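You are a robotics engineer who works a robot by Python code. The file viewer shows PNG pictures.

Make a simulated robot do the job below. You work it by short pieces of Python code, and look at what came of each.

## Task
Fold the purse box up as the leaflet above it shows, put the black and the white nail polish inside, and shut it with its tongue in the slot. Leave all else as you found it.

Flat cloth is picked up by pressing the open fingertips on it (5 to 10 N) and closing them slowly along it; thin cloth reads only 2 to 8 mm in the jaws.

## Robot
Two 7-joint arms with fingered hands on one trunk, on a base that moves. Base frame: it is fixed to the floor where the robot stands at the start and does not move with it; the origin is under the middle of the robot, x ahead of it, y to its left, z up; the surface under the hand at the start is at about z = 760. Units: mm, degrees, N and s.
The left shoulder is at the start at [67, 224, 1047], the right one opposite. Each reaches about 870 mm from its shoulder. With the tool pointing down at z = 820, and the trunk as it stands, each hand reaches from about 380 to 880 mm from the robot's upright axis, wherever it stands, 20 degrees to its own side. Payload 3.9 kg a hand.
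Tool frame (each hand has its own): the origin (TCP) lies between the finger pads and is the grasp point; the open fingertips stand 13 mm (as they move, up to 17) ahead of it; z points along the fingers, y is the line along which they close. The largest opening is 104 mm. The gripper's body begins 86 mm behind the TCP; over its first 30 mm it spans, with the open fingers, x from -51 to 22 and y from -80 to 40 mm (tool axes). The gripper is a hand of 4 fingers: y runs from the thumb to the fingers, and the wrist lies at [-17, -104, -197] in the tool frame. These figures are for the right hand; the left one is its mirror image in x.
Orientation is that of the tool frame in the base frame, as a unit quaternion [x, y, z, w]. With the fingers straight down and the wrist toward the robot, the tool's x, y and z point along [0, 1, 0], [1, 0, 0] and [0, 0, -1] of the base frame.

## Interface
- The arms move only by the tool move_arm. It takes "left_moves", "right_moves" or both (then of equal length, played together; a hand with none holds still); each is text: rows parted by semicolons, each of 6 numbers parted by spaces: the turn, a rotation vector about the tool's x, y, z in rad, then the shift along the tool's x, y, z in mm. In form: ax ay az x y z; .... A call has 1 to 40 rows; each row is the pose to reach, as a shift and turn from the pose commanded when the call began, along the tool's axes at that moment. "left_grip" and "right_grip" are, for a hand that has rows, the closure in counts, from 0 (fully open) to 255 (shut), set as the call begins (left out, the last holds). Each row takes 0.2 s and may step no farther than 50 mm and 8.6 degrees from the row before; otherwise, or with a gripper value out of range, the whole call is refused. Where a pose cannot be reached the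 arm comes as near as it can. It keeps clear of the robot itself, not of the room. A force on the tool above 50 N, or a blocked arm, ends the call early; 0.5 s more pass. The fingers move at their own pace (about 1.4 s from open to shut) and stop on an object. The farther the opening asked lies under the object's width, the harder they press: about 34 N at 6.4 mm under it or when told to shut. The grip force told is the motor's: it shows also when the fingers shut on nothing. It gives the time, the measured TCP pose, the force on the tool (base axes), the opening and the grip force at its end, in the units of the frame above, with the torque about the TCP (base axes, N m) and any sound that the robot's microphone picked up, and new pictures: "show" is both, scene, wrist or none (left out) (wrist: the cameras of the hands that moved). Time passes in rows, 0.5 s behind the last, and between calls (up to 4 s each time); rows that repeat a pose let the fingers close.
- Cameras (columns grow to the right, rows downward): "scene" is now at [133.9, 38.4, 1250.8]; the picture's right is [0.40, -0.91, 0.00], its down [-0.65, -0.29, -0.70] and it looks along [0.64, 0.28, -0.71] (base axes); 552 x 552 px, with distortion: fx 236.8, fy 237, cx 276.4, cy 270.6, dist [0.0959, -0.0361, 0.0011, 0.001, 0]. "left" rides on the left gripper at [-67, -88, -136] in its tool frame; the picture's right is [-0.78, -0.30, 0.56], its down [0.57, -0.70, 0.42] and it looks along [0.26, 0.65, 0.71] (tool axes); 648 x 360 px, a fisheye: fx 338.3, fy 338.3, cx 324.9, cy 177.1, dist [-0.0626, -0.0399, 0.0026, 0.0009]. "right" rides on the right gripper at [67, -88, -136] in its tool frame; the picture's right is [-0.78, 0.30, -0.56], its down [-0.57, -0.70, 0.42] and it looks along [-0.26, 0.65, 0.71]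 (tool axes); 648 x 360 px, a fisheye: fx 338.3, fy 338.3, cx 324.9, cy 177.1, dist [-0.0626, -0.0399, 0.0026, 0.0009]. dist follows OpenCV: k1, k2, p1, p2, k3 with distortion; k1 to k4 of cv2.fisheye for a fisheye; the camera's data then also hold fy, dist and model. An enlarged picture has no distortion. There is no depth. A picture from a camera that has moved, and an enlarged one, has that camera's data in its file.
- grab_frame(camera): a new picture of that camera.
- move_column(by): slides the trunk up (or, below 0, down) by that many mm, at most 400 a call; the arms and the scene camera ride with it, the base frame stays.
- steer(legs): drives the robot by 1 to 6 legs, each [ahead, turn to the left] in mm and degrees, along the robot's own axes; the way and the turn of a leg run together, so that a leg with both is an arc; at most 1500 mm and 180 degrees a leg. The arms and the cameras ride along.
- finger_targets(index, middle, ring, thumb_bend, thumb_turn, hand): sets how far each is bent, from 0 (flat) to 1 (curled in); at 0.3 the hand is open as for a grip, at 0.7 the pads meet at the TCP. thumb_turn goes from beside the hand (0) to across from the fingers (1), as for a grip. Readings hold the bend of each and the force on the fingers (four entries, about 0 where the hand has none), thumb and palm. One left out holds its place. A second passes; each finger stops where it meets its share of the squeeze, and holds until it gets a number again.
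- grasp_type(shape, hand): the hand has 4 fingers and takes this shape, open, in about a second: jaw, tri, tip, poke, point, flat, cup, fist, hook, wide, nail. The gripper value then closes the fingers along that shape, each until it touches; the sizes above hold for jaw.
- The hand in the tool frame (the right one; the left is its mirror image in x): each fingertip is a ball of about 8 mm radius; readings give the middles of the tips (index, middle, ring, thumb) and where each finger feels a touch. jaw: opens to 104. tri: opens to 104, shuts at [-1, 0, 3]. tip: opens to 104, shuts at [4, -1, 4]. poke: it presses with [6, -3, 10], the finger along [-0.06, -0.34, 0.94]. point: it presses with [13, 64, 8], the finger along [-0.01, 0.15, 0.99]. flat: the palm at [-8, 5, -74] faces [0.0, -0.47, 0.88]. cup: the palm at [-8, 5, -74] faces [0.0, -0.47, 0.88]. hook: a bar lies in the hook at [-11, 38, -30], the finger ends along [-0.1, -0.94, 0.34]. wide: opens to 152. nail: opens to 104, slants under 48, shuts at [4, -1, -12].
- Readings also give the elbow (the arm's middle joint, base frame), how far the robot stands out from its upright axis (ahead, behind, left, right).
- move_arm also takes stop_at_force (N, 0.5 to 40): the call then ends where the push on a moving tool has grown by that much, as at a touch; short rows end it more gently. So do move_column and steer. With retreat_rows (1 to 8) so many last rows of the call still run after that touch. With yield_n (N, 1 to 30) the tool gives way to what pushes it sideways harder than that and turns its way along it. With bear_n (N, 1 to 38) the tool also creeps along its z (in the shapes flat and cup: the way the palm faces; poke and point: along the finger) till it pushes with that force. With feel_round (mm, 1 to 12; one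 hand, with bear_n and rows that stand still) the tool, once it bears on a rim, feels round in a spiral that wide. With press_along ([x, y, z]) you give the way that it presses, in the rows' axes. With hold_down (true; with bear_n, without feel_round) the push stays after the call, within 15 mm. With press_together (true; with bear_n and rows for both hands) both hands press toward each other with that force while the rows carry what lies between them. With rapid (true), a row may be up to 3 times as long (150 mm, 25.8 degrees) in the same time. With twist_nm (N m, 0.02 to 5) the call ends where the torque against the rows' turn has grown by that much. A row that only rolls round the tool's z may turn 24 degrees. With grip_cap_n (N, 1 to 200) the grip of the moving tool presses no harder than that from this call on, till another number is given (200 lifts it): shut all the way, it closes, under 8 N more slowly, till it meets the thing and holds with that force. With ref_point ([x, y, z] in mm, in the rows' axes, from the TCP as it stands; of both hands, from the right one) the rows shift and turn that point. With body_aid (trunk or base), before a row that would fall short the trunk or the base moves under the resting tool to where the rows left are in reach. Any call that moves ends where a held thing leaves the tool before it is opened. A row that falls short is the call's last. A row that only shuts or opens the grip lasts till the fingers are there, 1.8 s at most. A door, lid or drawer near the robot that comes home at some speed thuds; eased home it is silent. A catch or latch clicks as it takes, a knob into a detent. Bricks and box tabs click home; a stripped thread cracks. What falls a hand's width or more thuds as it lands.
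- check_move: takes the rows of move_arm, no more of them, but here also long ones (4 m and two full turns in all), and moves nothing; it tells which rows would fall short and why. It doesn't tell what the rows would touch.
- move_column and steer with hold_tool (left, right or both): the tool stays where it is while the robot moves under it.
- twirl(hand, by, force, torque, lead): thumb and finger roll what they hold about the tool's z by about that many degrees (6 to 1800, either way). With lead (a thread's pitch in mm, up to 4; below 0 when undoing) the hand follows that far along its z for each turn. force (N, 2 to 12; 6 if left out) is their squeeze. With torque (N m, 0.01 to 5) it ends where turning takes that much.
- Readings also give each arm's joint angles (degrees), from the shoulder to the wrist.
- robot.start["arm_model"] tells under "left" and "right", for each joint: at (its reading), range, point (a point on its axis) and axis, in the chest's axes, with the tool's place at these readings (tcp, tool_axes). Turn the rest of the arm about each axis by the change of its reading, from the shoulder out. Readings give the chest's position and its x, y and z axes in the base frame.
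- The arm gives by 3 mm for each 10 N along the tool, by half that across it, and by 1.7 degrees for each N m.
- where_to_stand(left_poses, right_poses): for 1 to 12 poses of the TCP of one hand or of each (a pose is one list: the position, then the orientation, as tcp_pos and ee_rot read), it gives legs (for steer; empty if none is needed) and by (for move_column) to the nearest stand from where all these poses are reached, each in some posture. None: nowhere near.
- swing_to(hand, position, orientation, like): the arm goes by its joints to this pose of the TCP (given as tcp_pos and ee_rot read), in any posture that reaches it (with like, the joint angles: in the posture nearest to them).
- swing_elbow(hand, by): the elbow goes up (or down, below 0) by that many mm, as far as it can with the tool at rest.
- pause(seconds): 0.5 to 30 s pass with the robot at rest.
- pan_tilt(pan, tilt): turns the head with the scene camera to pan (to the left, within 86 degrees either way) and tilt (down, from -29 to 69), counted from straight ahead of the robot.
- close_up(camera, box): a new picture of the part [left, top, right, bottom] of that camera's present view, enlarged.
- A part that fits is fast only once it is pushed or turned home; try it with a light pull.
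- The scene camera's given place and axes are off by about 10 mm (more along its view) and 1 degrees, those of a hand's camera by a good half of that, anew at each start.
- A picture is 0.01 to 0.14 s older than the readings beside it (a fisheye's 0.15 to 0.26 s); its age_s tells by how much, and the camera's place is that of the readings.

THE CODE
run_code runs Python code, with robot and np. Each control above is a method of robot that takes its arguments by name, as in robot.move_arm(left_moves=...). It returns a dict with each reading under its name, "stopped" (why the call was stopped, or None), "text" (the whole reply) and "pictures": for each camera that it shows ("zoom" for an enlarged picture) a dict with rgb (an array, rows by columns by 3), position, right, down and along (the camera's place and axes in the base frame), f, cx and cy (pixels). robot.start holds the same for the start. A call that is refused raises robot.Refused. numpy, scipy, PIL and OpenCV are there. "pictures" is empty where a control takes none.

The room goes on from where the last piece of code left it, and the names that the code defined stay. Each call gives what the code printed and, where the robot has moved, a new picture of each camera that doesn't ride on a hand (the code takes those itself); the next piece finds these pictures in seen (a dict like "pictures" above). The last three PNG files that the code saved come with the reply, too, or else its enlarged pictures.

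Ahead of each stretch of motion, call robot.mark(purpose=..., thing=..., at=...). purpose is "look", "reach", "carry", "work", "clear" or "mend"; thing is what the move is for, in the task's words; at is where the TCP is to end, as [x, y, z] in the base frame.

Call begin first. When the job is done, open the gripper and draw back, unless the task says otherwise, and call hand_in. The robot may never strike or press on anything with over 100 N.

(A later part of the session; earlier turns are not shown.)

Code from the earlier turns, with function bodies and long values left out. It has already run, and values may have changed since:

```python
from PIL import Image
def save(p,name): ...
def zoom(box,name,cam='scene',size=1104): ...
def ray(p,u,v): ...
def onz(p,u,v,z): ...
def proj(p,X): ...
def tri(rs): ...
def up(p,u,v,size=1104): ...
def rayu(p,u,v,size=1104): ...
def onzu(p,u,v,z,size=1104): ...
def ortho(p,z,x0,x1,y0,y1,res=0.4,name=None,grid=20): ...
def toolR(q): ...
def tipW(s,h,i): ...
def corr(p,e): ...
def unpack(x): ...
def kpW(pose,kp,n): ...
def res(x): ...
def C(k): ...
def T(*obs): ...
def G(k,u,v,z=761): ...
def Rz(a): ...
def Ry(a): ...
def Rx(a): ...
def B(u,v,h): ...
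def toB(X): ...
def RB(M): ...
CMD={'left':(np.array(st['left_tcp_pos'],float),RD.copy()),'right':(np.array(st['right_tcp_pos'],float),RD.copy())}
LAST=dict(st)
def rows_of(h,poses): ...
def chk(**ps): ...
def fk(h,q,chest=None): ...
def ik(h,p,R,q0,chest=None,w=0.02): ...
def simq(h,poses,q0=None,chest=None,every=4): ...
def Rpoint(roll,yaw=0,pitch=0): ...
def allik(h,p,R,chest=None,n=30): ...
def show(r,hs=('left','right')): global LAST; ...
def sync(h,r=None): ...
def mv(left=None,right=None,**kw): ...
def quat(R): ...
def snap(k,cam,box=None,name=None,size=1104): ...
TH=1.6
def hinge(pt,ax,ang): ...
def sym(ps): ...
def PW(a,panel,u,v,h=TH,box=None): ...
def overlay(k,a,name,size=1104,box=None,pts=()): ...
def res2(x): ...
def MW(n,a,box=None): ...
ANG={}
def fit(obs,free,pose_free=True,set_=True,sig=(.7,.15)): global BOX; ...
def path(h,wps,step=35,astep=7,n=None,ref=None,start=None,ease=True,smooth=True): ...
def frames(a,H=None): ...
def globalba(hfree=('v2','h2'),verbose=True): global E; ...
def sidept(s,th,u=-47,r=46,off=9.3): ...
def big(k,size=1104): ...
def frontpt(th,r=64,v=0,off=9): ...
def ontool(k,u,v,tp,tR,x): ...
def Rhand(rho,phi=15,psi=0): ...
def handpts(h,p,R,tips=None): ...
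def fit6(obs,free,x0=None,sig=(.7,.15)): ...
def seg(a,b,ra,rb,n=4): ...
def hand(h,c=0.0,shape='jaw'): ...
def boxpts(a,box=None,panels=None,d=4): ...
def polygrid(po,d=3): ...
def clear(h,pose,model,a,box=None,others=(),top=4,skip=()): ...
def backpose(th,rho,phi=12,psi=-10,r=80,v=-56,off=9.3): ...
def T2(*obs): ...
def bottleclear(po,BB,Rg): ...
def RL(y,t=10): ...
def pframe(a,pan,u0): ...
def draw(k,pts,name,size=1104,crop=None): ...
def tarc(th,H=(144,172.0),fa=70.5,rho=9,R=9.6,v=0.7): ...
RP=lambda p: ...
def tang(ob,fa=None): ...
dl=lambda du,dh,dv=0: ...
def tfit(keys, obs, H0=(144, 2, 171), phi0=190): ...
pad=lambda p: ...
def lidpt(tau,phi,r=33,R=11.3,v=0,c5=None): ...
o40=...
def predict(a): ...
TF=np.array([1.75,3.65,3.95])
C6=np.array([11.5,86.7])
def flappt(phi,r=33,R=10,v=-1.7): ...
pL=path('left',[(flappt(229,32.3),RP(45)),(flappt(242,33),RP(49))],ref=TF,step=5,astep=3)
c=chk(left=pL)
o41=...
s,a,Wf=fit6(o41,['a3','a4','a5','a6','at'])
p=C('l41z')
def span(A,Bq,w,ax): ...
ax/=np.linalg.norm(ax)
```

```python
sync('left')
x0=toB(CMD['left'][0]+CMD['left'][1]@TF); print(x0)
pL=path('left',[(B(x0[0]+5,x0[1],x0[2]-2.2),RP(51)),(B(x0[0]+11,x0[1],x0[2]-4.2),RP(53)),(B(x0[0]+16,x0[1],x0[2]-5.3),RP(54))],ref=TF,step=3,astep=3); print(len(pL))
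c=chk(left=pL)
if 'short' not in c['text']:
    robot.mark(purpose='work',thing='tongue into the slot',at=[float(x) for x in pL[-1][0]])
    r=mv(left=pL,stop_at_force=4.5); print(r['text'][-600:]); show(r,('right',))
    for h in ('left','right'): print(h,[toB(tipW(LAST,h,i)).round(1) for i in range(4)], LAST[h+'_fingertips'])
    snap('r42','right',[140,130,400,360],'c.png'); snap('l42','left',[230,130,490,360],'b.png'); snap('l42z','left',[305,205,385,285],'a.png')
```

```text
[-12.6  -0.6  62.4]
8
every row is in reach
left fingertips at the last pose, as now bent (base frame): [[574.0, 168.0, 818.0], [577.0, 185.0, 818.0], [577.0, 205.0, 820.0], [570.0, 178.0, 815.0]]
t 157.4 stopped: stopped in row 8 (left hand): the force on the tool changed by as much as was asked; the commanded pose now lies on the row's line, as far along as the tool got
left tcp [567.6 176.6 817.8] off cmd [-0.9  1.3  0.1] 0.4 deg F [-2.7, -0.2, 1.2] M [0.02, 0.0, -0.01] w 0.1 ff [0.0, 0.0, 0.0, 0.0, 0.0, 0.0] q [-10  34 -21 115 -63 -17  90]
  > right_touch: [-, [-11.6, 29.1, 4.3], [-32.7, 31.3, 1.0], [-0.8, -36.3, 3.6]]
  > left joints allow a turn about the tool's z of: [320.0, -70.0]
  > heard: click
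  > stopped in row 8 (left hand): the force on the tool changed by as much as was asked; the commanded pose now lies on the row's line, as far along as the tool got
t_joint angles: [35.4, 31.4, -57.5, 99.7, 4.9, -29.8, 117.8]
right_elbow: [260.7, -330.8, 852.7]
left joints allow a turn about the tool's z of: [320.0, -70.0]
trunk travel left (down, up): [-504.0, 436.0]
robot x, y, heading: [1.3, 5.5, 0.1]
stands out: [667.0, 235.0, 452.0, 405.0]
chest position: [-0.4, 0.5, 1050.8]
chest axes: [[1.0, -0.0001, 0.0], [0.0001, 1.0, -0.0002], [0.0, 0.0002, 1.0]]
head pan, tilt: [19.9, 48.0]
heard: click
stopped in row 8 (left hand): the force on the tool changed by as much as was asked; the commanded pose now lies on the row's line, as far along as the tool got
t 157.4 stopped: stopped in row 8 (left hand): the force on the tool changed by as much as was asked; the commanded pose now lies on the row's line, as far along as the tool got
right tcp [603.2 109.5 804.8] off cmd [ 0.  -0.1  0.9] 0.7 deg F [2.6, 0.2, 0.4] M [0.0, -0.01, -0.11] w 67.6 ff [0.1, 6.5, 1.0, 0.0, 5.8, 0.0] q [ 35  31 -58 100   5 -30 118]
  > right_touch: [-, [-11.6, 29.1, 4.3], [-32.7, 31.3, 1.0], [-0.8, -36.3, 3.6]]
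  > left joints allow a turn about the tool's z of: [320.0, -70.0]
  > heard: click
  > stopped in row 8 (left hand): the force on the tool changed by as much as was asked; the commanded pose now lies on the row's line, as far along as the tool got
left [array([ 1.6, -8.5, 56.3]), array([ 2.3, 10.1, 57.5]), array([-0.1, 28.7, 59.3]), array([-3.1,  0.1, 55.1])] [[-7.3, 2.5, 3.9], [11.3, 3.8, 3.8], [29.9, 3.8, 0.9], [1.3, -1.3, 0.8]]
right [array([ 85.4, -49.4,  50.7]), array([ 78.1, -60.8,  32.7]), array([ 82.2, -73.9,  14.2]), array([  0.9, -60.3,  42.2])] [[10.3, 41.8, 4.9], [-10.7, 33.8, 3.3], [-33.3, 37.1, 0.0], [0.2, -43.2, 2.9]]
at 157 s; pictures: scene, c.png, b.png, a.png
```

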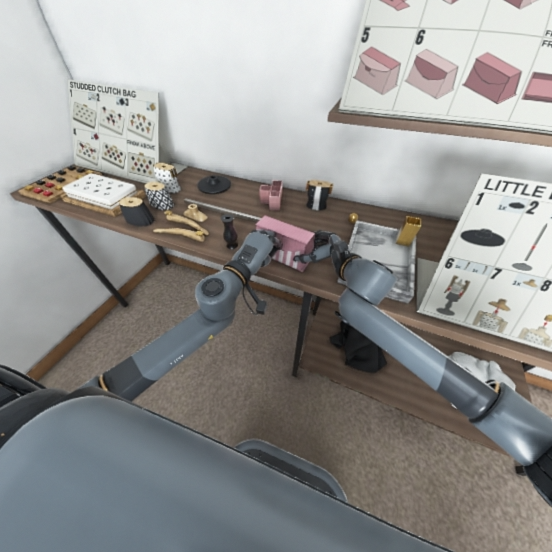

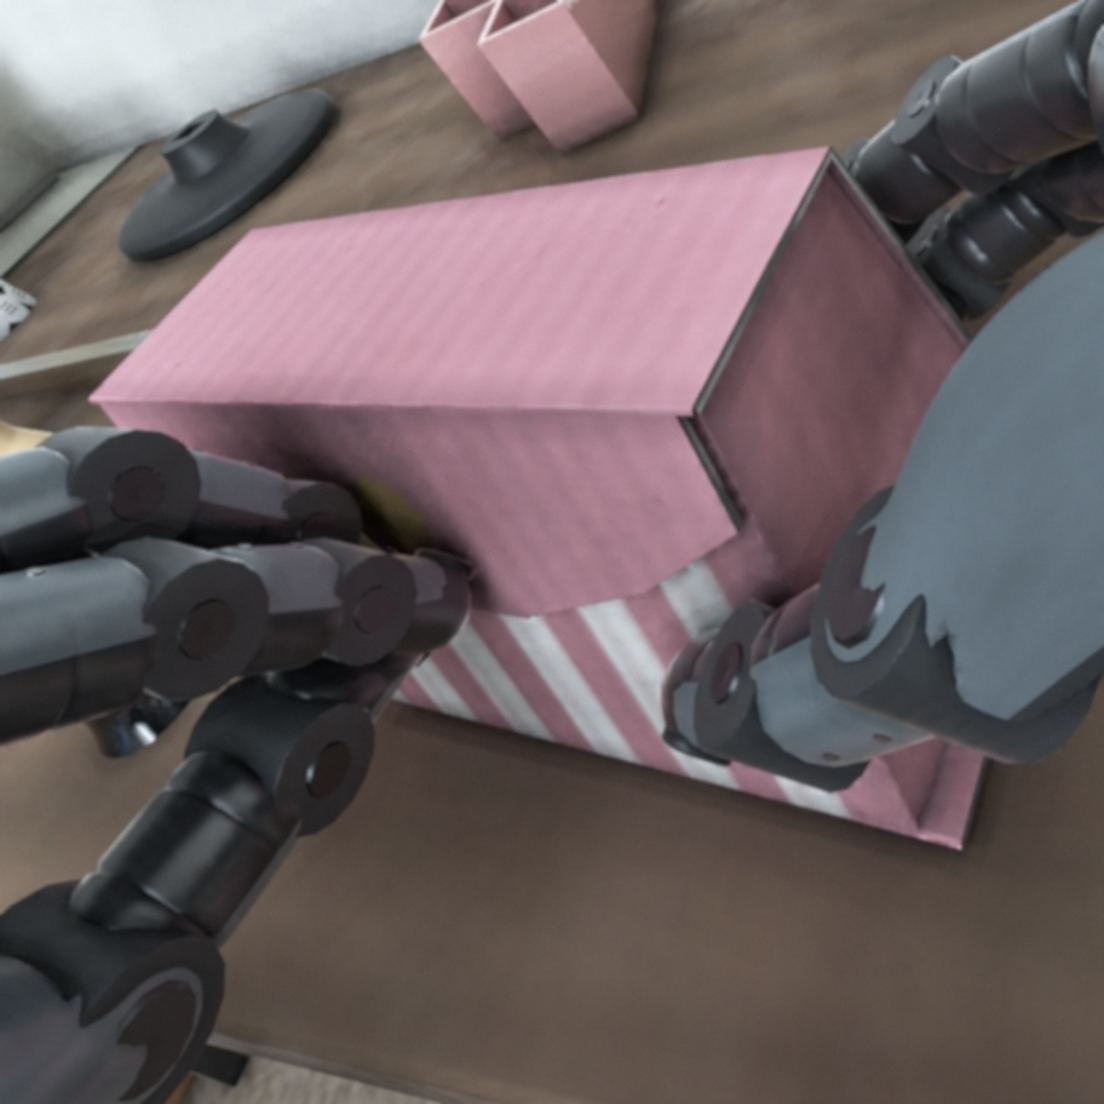

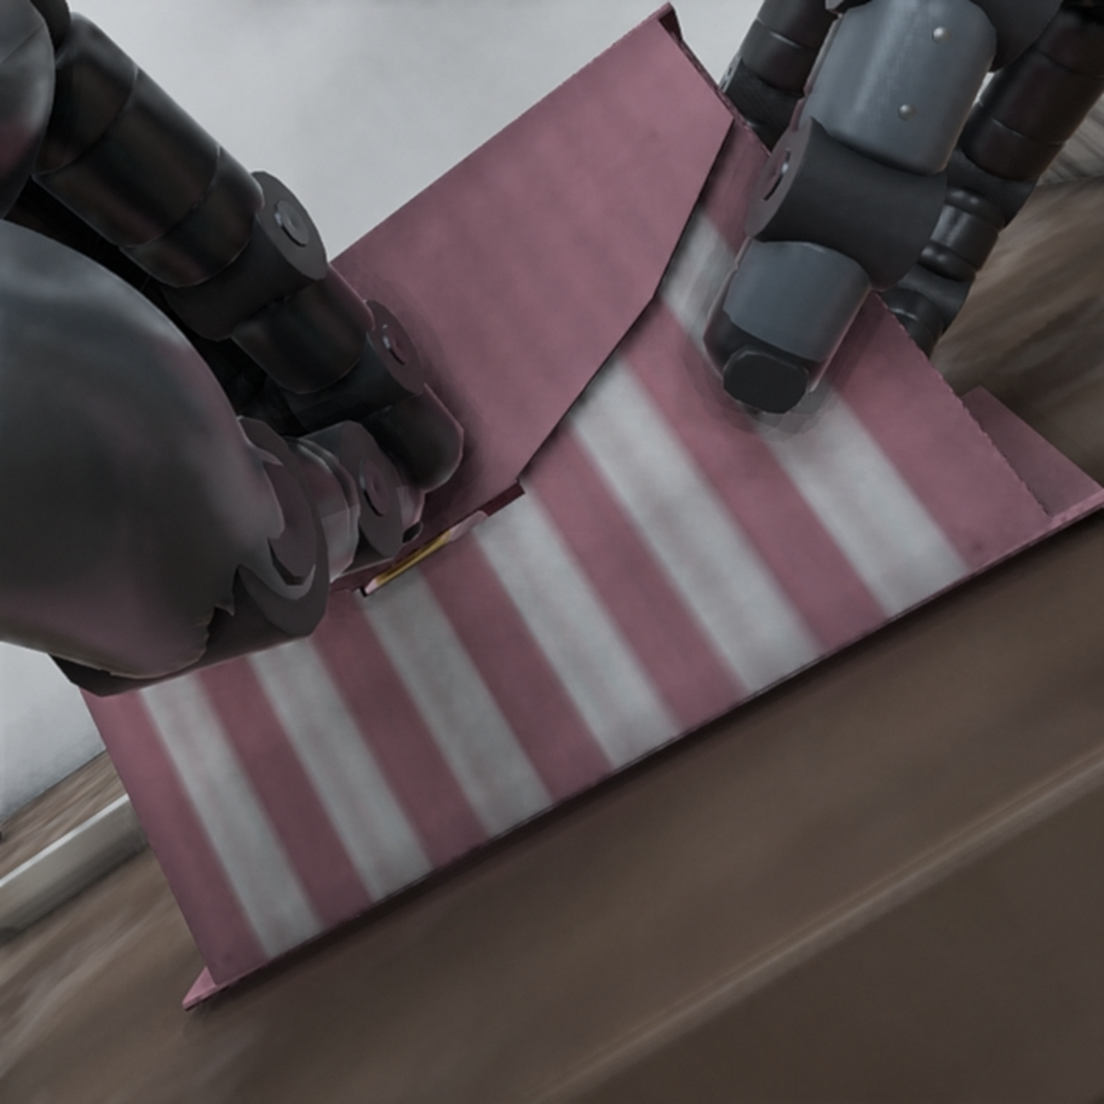

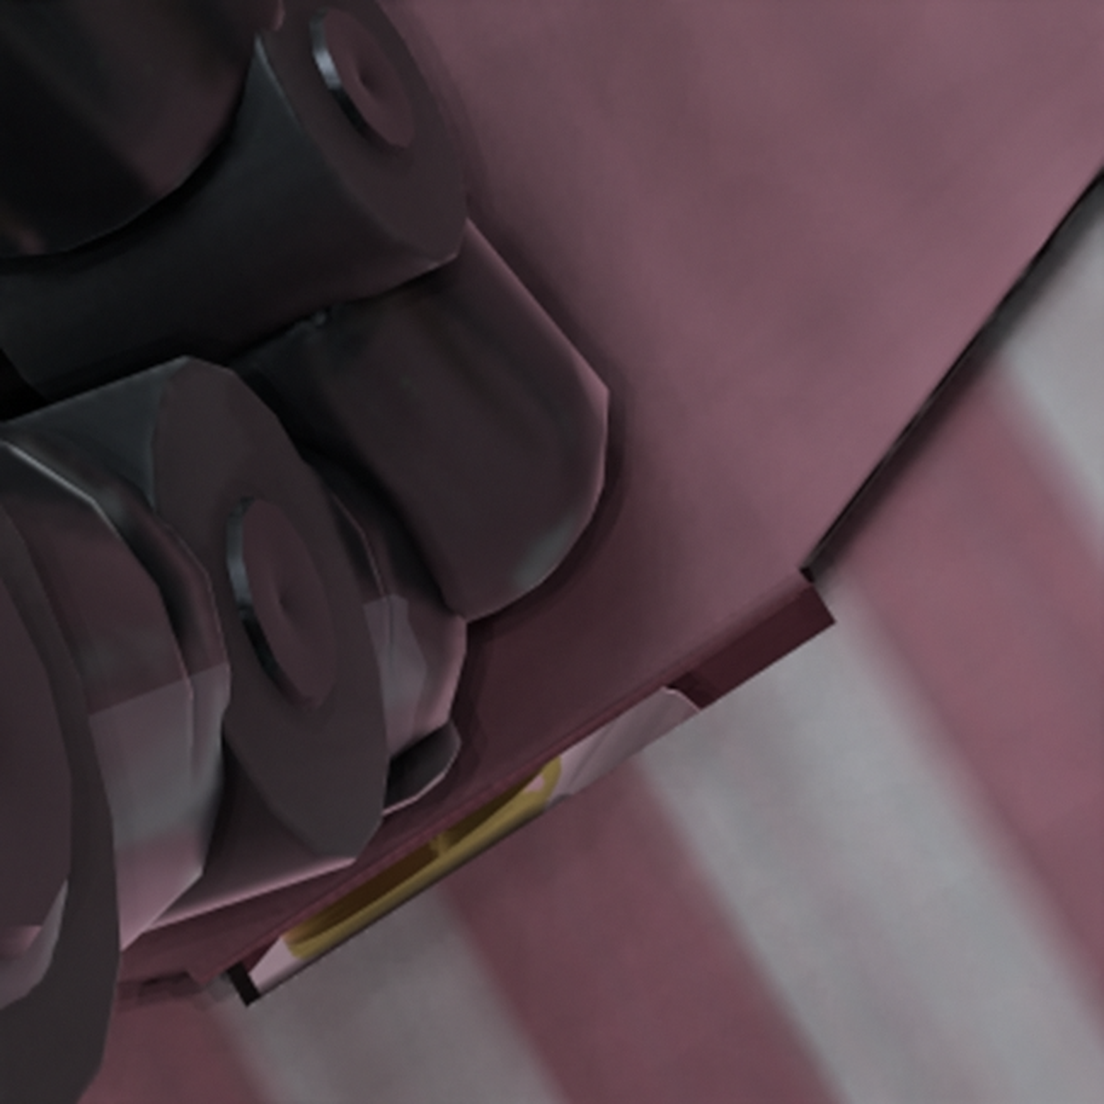

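```python
sync('left')
x0=toB(CMD['left'][0])
pL=path('left',[(B(x0[0]-16,x0[1]+1,x0[2]+8),RP(50),12),(B(-42,18,100),RP(35),25)],astep=5); print(len(pL))
c=chk(left=pL)
if 'short' not in c['text']:
    robot.mark(purpose='clear',thing='purse box',at=[float(x) for x in pL[-1][0]])
    r=mv(left=pL); show(r,('right',))
    snap('r43','right',[140,130,400,360],'c.png'); snap('l43','left',[300,150,560,360],'b.png'); snap('s43','scene',[222,180,342,300],'a.png')
```

```text
7
every row is in reach
left fingertips at the last pose, as now bent (base frame): [[536.0, 194.0, 859.0], [540.0, 211.0, 859.0], [542.0, 230.0, 862.0], [533.0, 204.0, 859.0]]
t 159.0 stopped: None
left tcp [533.2 201.  860. ] off cmd [ 0.4 -1.6 -1.2] 0.1 deg F [-0.4, -0.3, -0.9] M [0.01, 0.01, 0.01] w 0.1 ff [0.1, 0.1, 0.0, 0.1, 0.1, 0.1] q [ -2  70 -26 137 -10 -43  75]
  > right_touch: [-, [-11.2, 28.6, 4.7], [-33.8, 31.2, 0.5], [-1.9, -37.5, 1.9]]
  > left joints allow a turn about the tool's z of: [50.0, -100.0]
t 159.0 stopped: None
right tcp [603.  109.5 804.7] off cmd [-0.2 -0.1  0.8] 0.4 deg F [0.4, 0.3, 0.3] M [0.0, -0.06, -0.02] w 67.7 ff [0.1, 5.1, 0.9, 0.0, 5.6, 0.0] q [ 36  32 -58 100   5 -30 118]
  > right_touch: [-, [-11.2, 28.6, 4.7], [-33.8, 31.2, 0.5], [-1.9, -37.5, 1.9]]
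  > left joints allow a turn about the tool's z of: [50.0, -100.0]
at 159 s; pictures: scene, c.png, b.png, a.png
```

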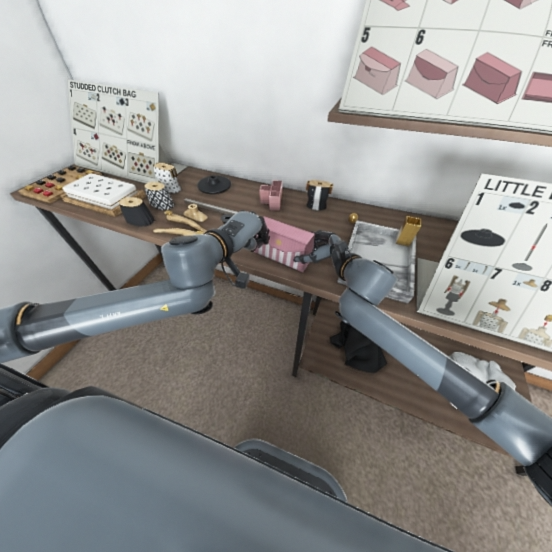

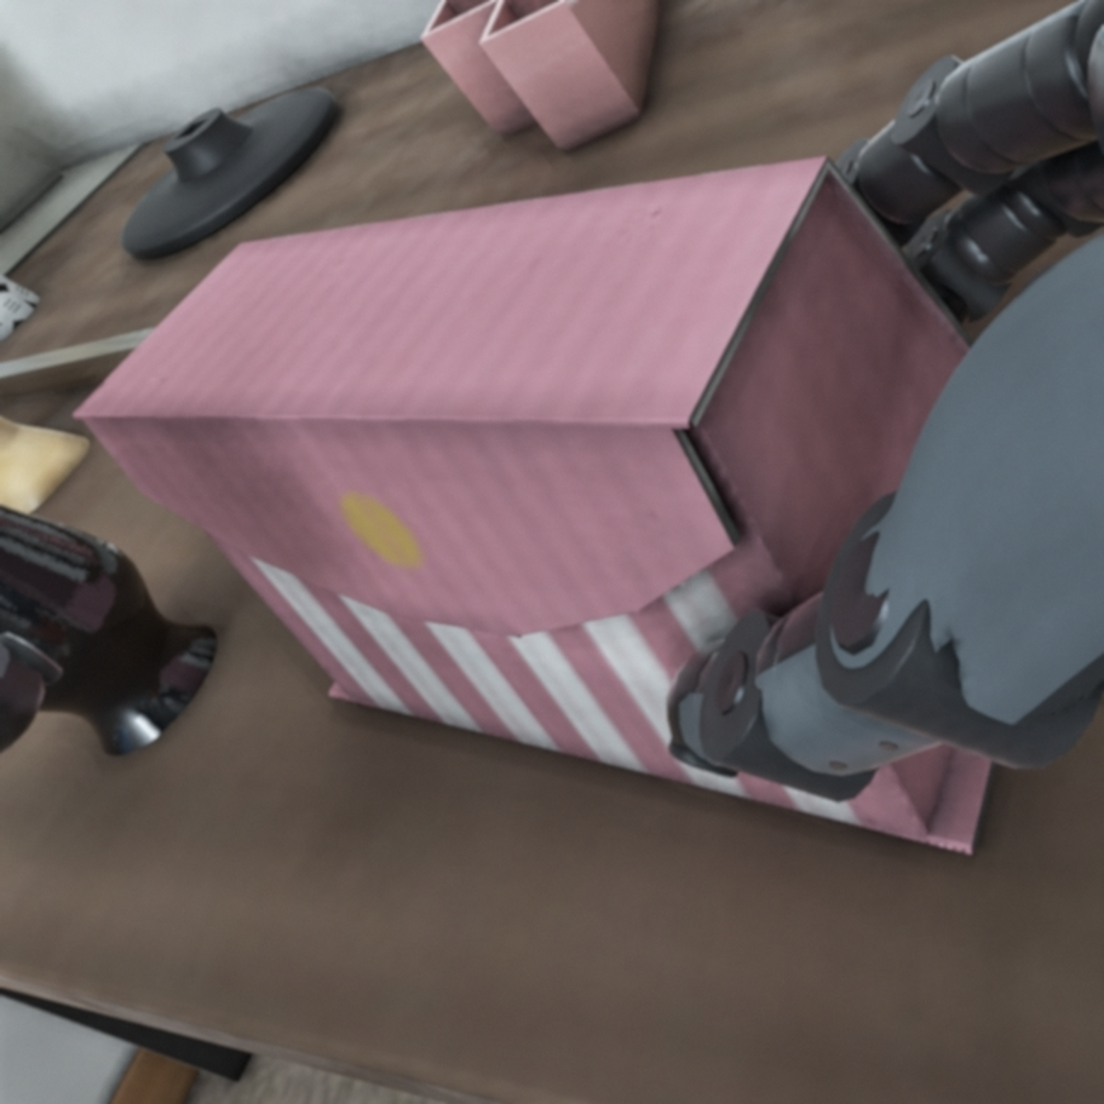

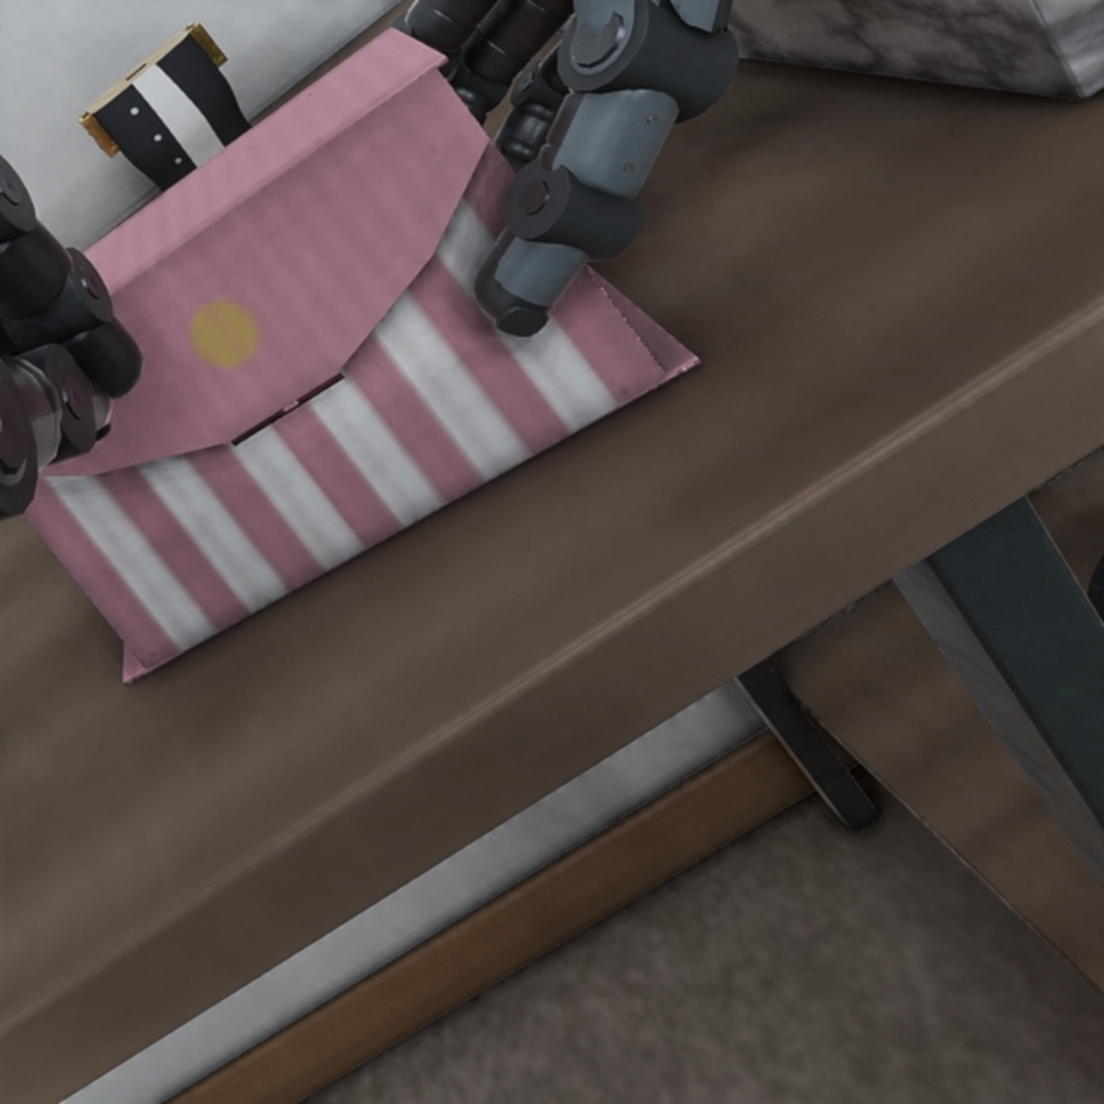

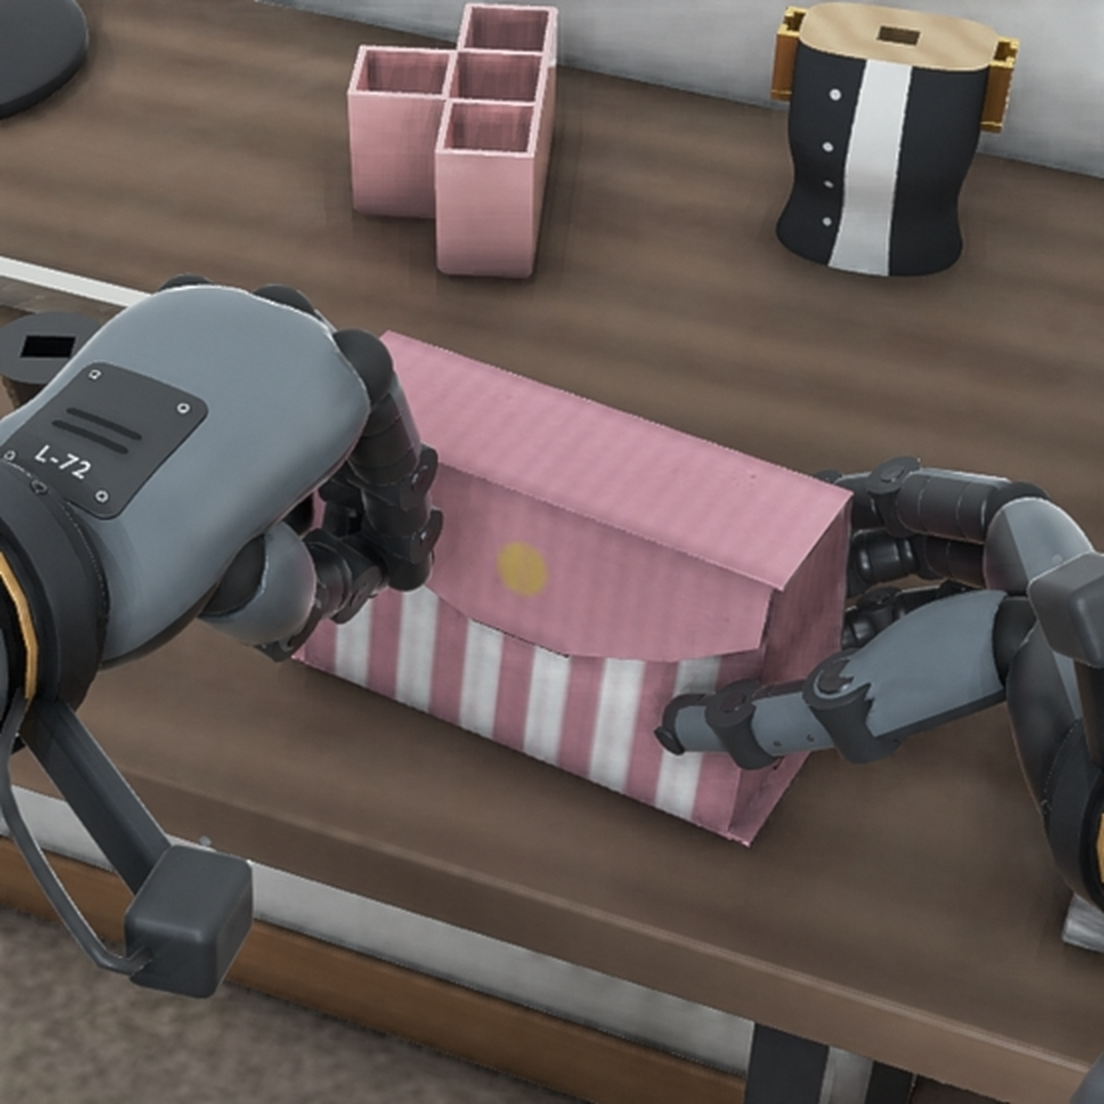

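```python
sync('left'); sync('right')
p0,R0=CMD['right']
pR=[CMD['right']]*3+path('right',[(p0-35*R0[:,2]+[0,0,6],R0,16),(p0-75*R0[:,2]+[-15,0,35],R0,28),(np.array([540,-10,925.]),Rhand(0,32,0),35)])
pL=path('left',[(B(-42,35,145),RP(22),16),(np.array([545,285,965.]),RP(10),20)],astep=4)
n=max(len(pR),len(pL)); pad=lambda p:list(p)+[p[-1]]*(n-len(p))
ac=dict(ANG,a3=101,a4=101,a5=79,a6=80)
for i in range(0,n,2):
    c=max(0,1-(i*0.2+0.25)/1.4)
    print(i,clear('right',pad(pR)[i],hand('right',0),ac,top=3),'|',clear('left',pad(pL)[i],hand('left',c),ac,top=3))
c=chk(left=pad(pL),right=pad(pR))
if 'short' not in c['text']:
    robot.mark(purpose='clear',thing='purse box',at=[float(x) for x in pR[-1][0]])
    r=mv(left=pL,right=pR,left_grip=0,right_grip=0)
    snap('s44','scene',[222,180,342,300],'a.png'); snap('r44','right',None,'c.png',1296); snap('s44w','scene',[100,110,440,330],'b.png')
```

```text
0 ring3/table 6, th2/front 10, th2/sideR 10 | mid3/top 36, mid3/flap 36, mid3/front 40
2 ring3/table 6, th2/front 10, th2/sideR 10 | mid3/flap 52, mid3/top 52, mid3/front 55
4 ring1/tray 12, ring3/table 17, th3/front 17 | mid3/top 75, mid3/flap 75, mid3/front 77
6 ring2/tray 28, idx3/top 35, idx3/back 35 | ring3/post 96, mid3/top 99, mid3/flap 99
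8 ring3/tray 59, mid3/top 71, mid3/back 71 | mid3/post 105, idx3/top 114, idx3/flap 114
10 ring3/tray 91, mid3/top 119, mid3/back 119 | mid3/post 106, idx3/top 115, idx3/flap 116
every row is in reach
left fingertips at the last pose, as now bent (base frame): [[547.0, 278.0, 962.0], [551.0, 296.0, 962.0], [554.0, 314.0, 966.0], [544.0, 288.0, 965.0]]
right fingertips at the last pose, as now bent (base frame): [[584.0, -8.0, 931.0], [574.0, -19.0, 913.0], [574.0, -35.0, 896.0], [499.0, -1.0, 922.0]]
t 161.7 stopped: None
left tcp [545.7 285.4 965.5] off cmd [0.7 0.4 0.5] 0.3 deg F [-0.3, -0.1, -0.1] M [-0.01, 0.01, 0.01] w 102.9 ff [0.0, 0.0, 0.0, 0.0, 0.0, 0.0] q [ 17 108 -11 132  75 -45  47]
right tcp [540.7 -11.3 922.7] off cmd [ 0.7 -1.3 -2.3] 0.4 deg F [0.1, 0.8, 0.1] M [0.01, -0.02, 0.02] w 98.7 ff [0.0, 0.1, 0.0, 0.0, 0.0, 0.0] q [ 36  64 -48 134  23 -42 121]
  > left joints allow a turn about the tool's z of: [210.0, -120.0]
  > right joints allow a turn about the tool's z of: [90.0, -360.0]
at 162 s; pictures: scene, a.png, c.png, b.png
```

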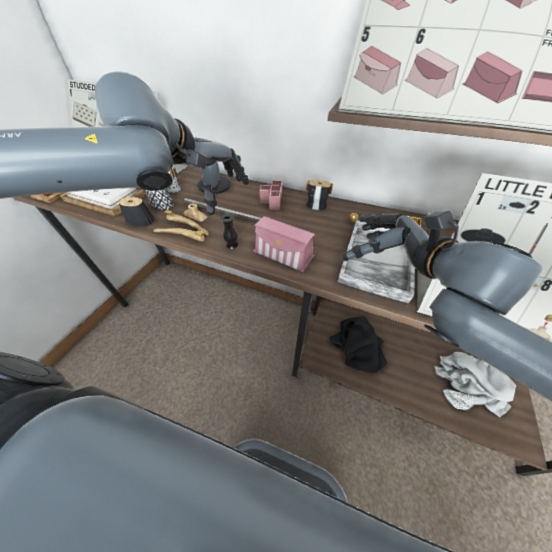

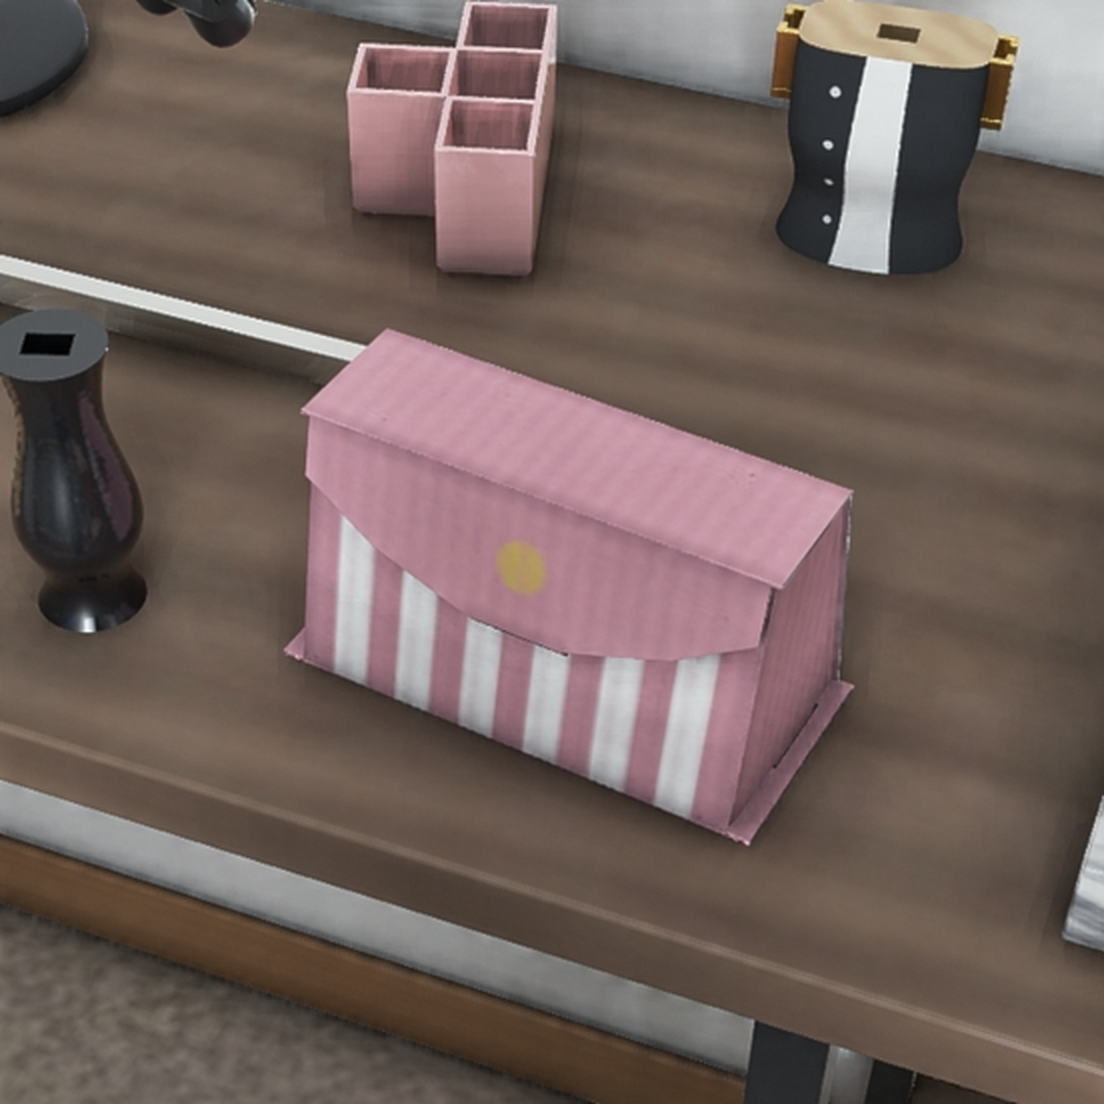

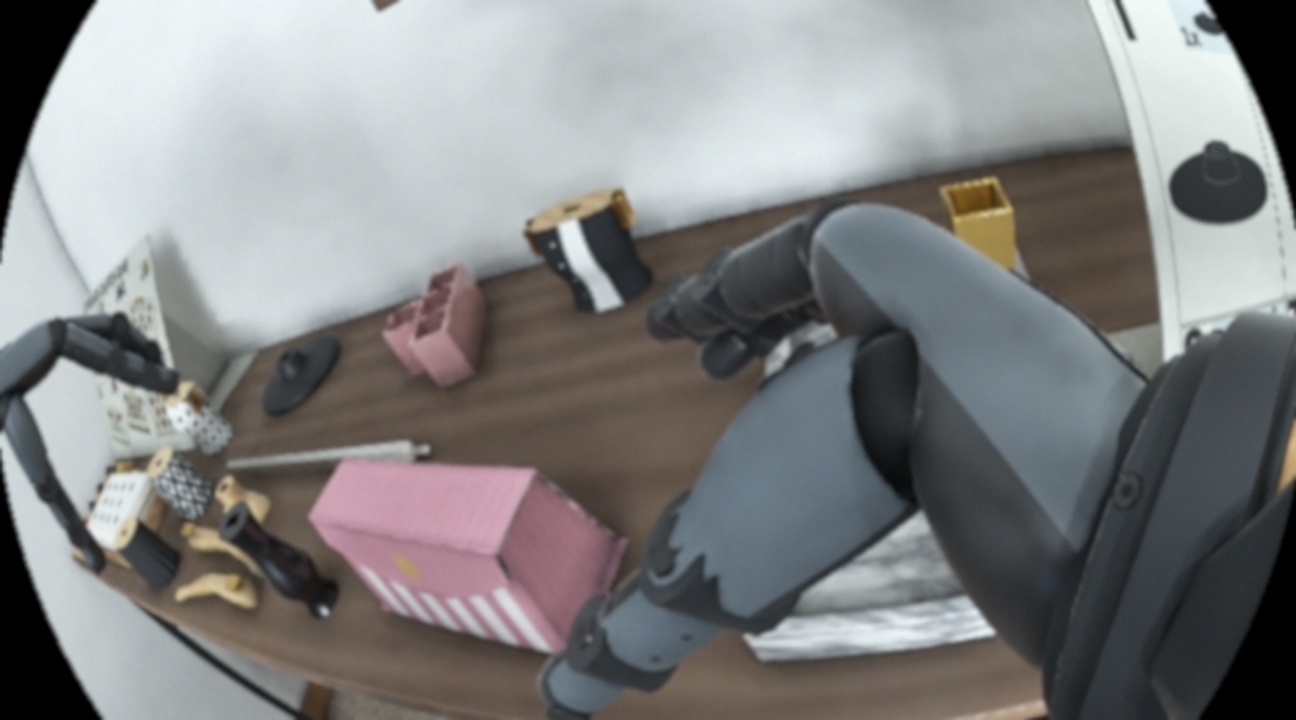

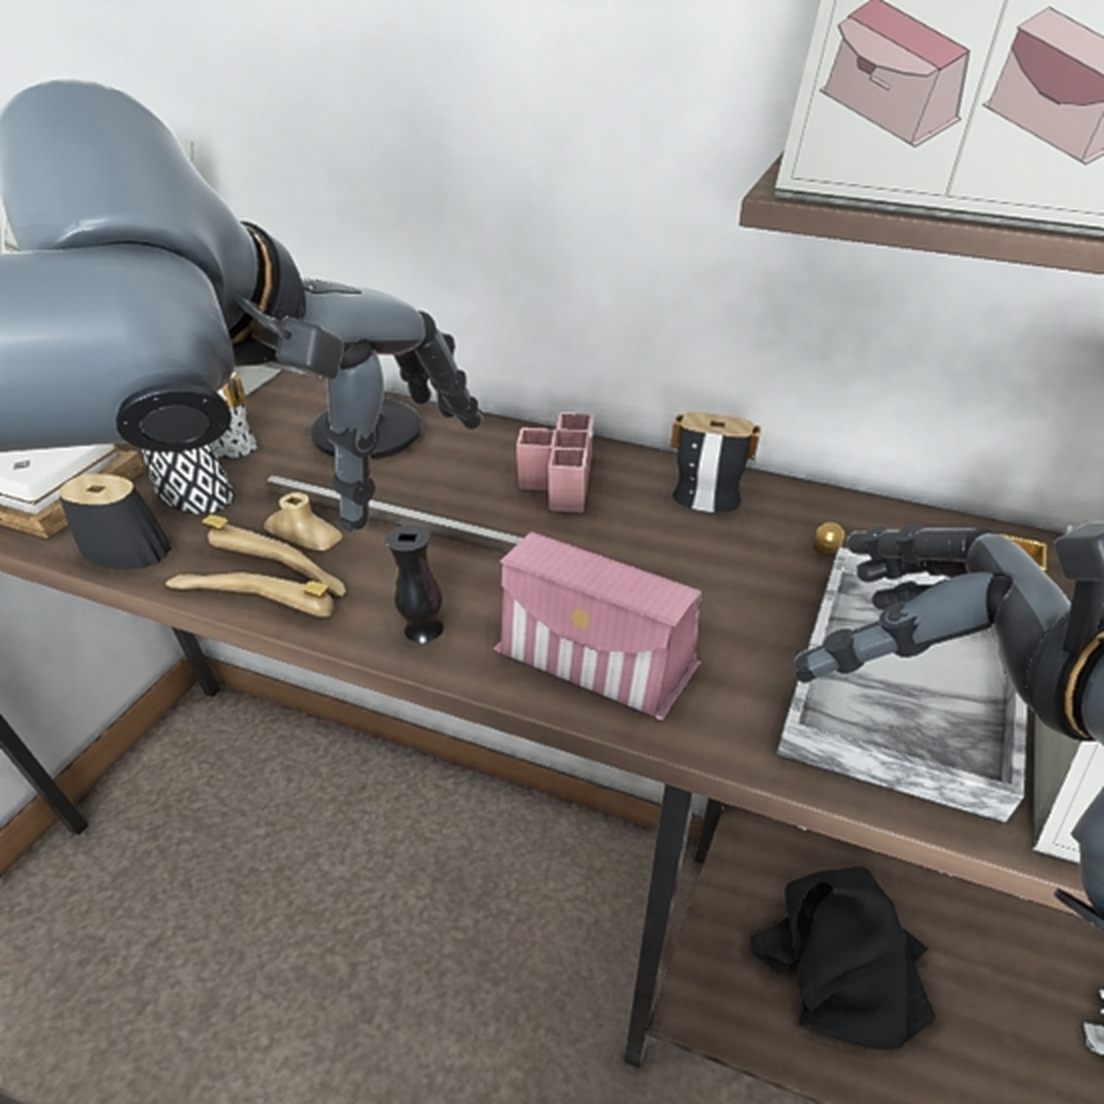

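```python
snap('s45','scene',[335,0,552,125],'a.png'); snap('r45','right',[145,200,325,350],'b.png')
Image.fromarray(robot.start['pictures']['scene']['rgb']).resize((1104,1104),Image.LANCZOS).save('c.png')
```

```text
at 162 s; pictures: a.png, b.png, c.png
```

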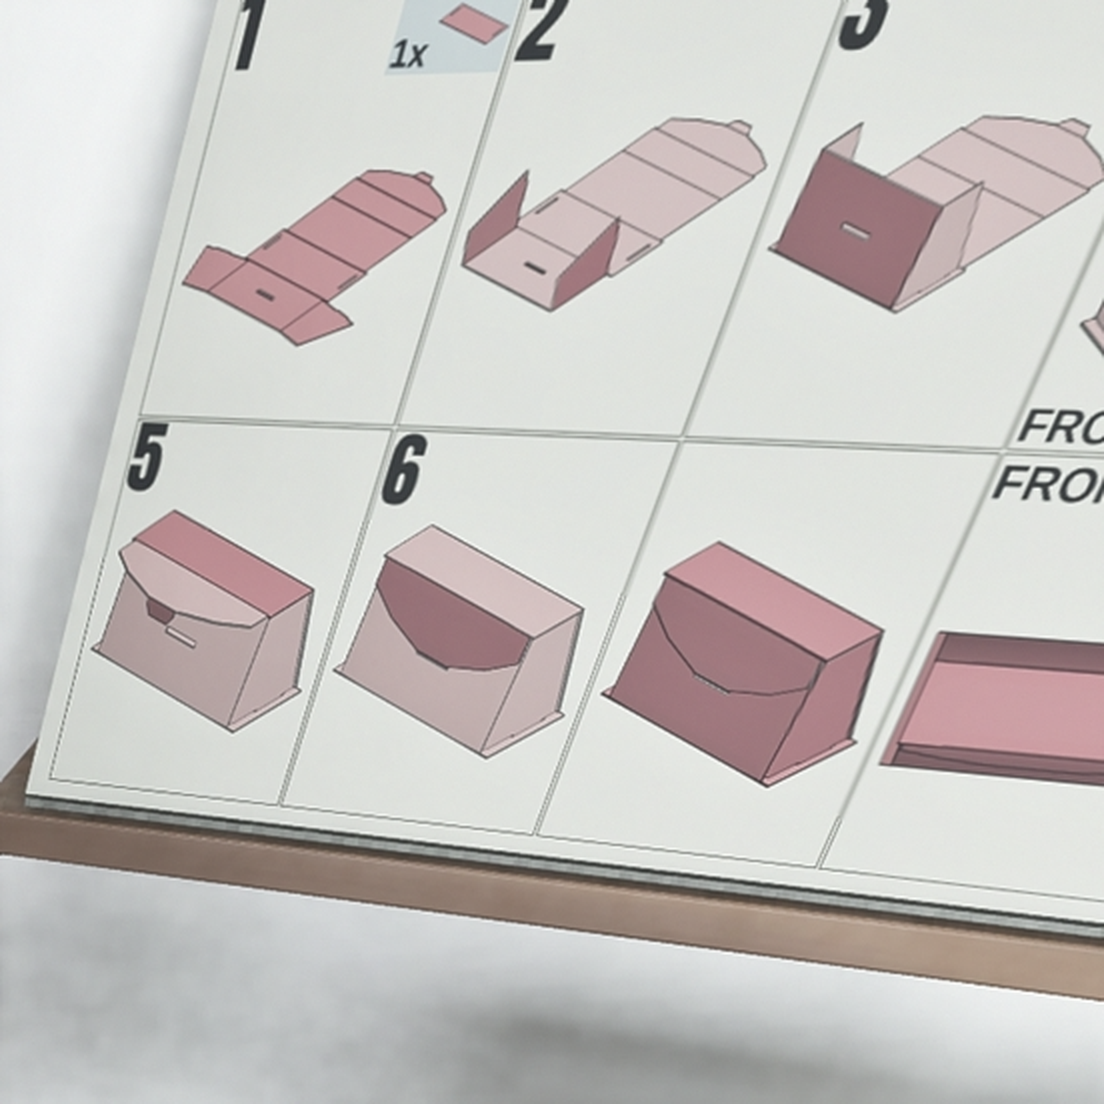

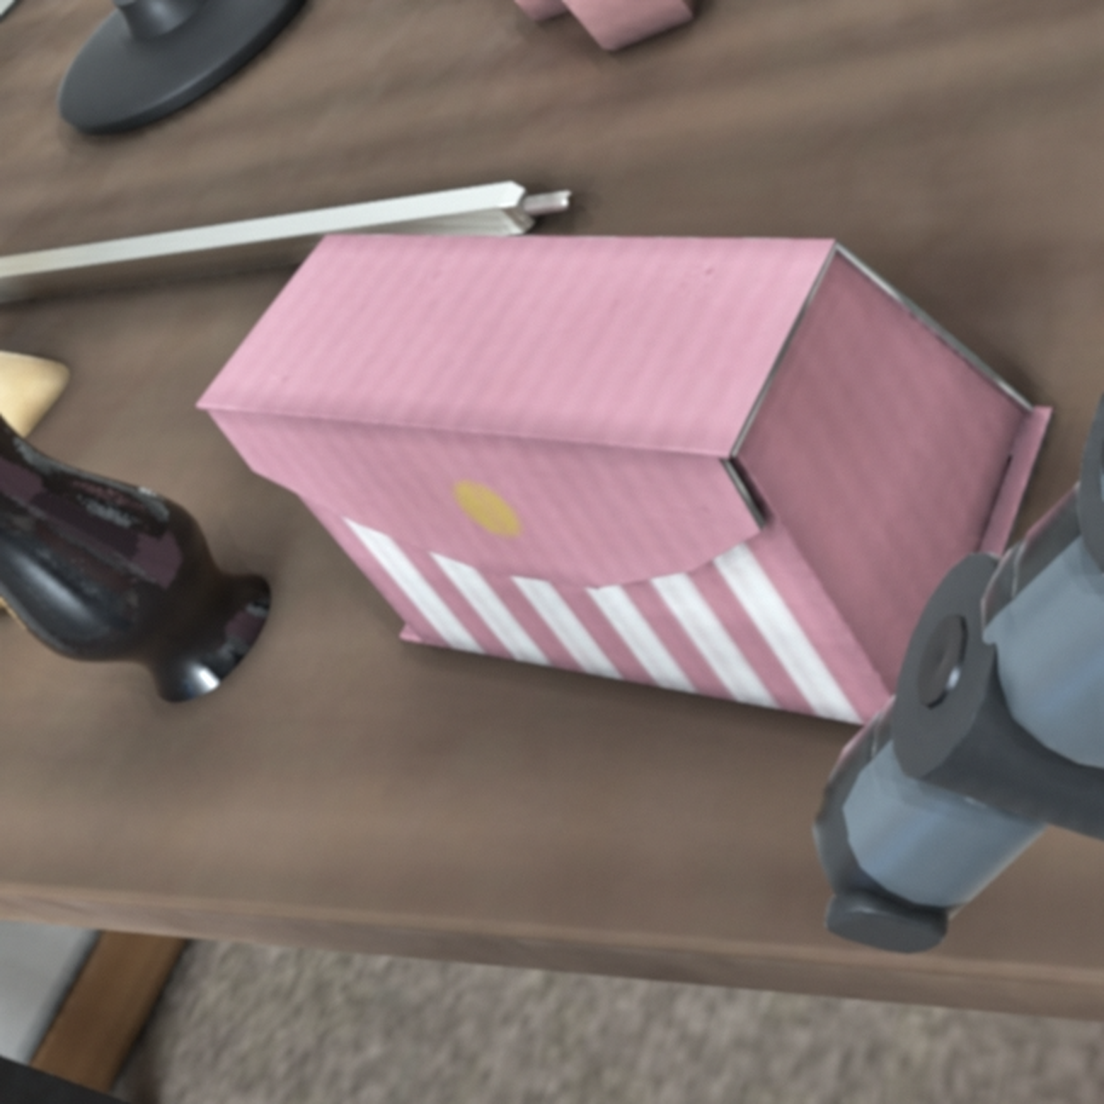

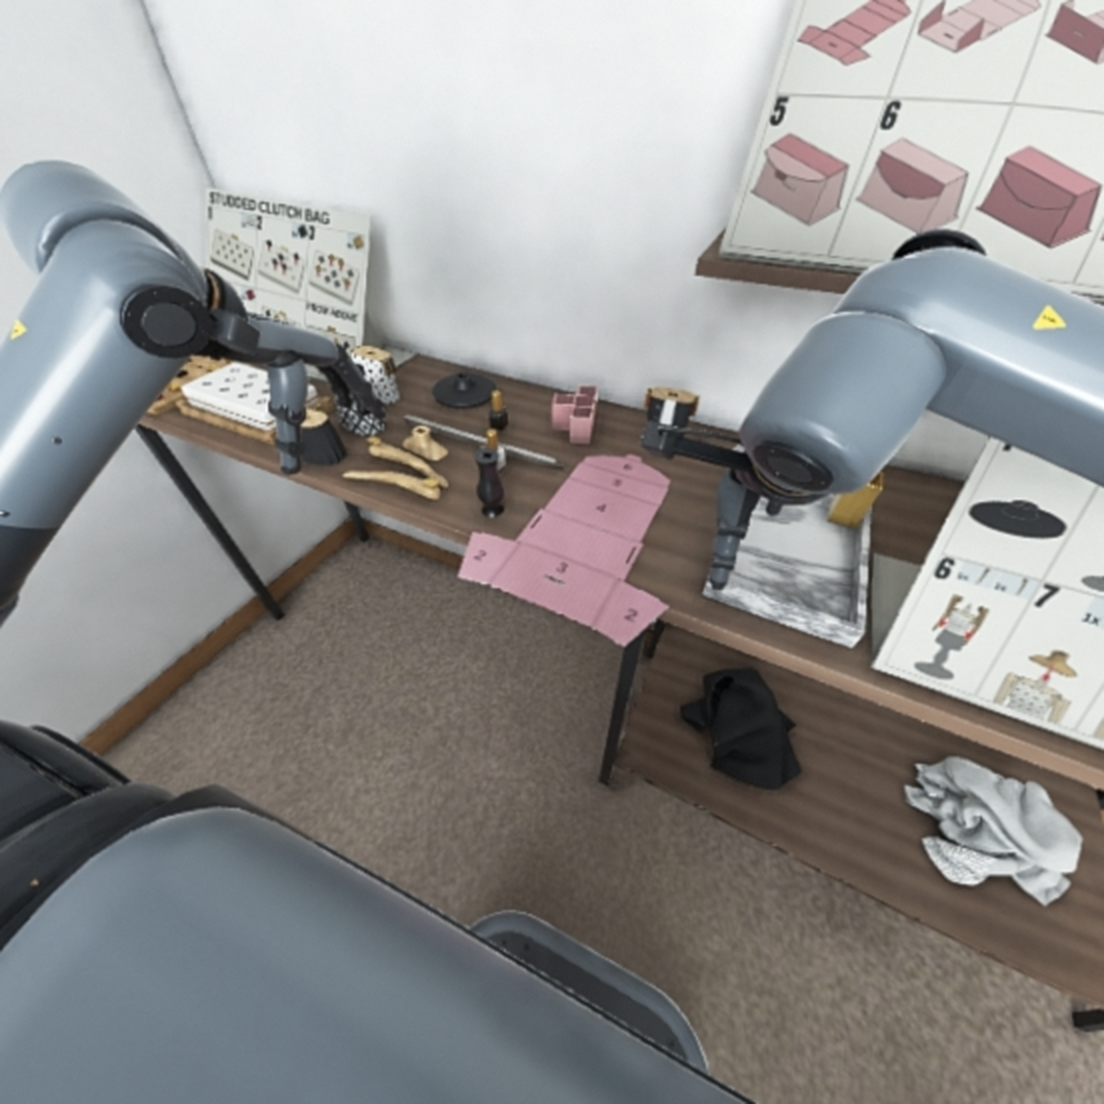

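Request:
hand_in()

```text
Handed in.
```

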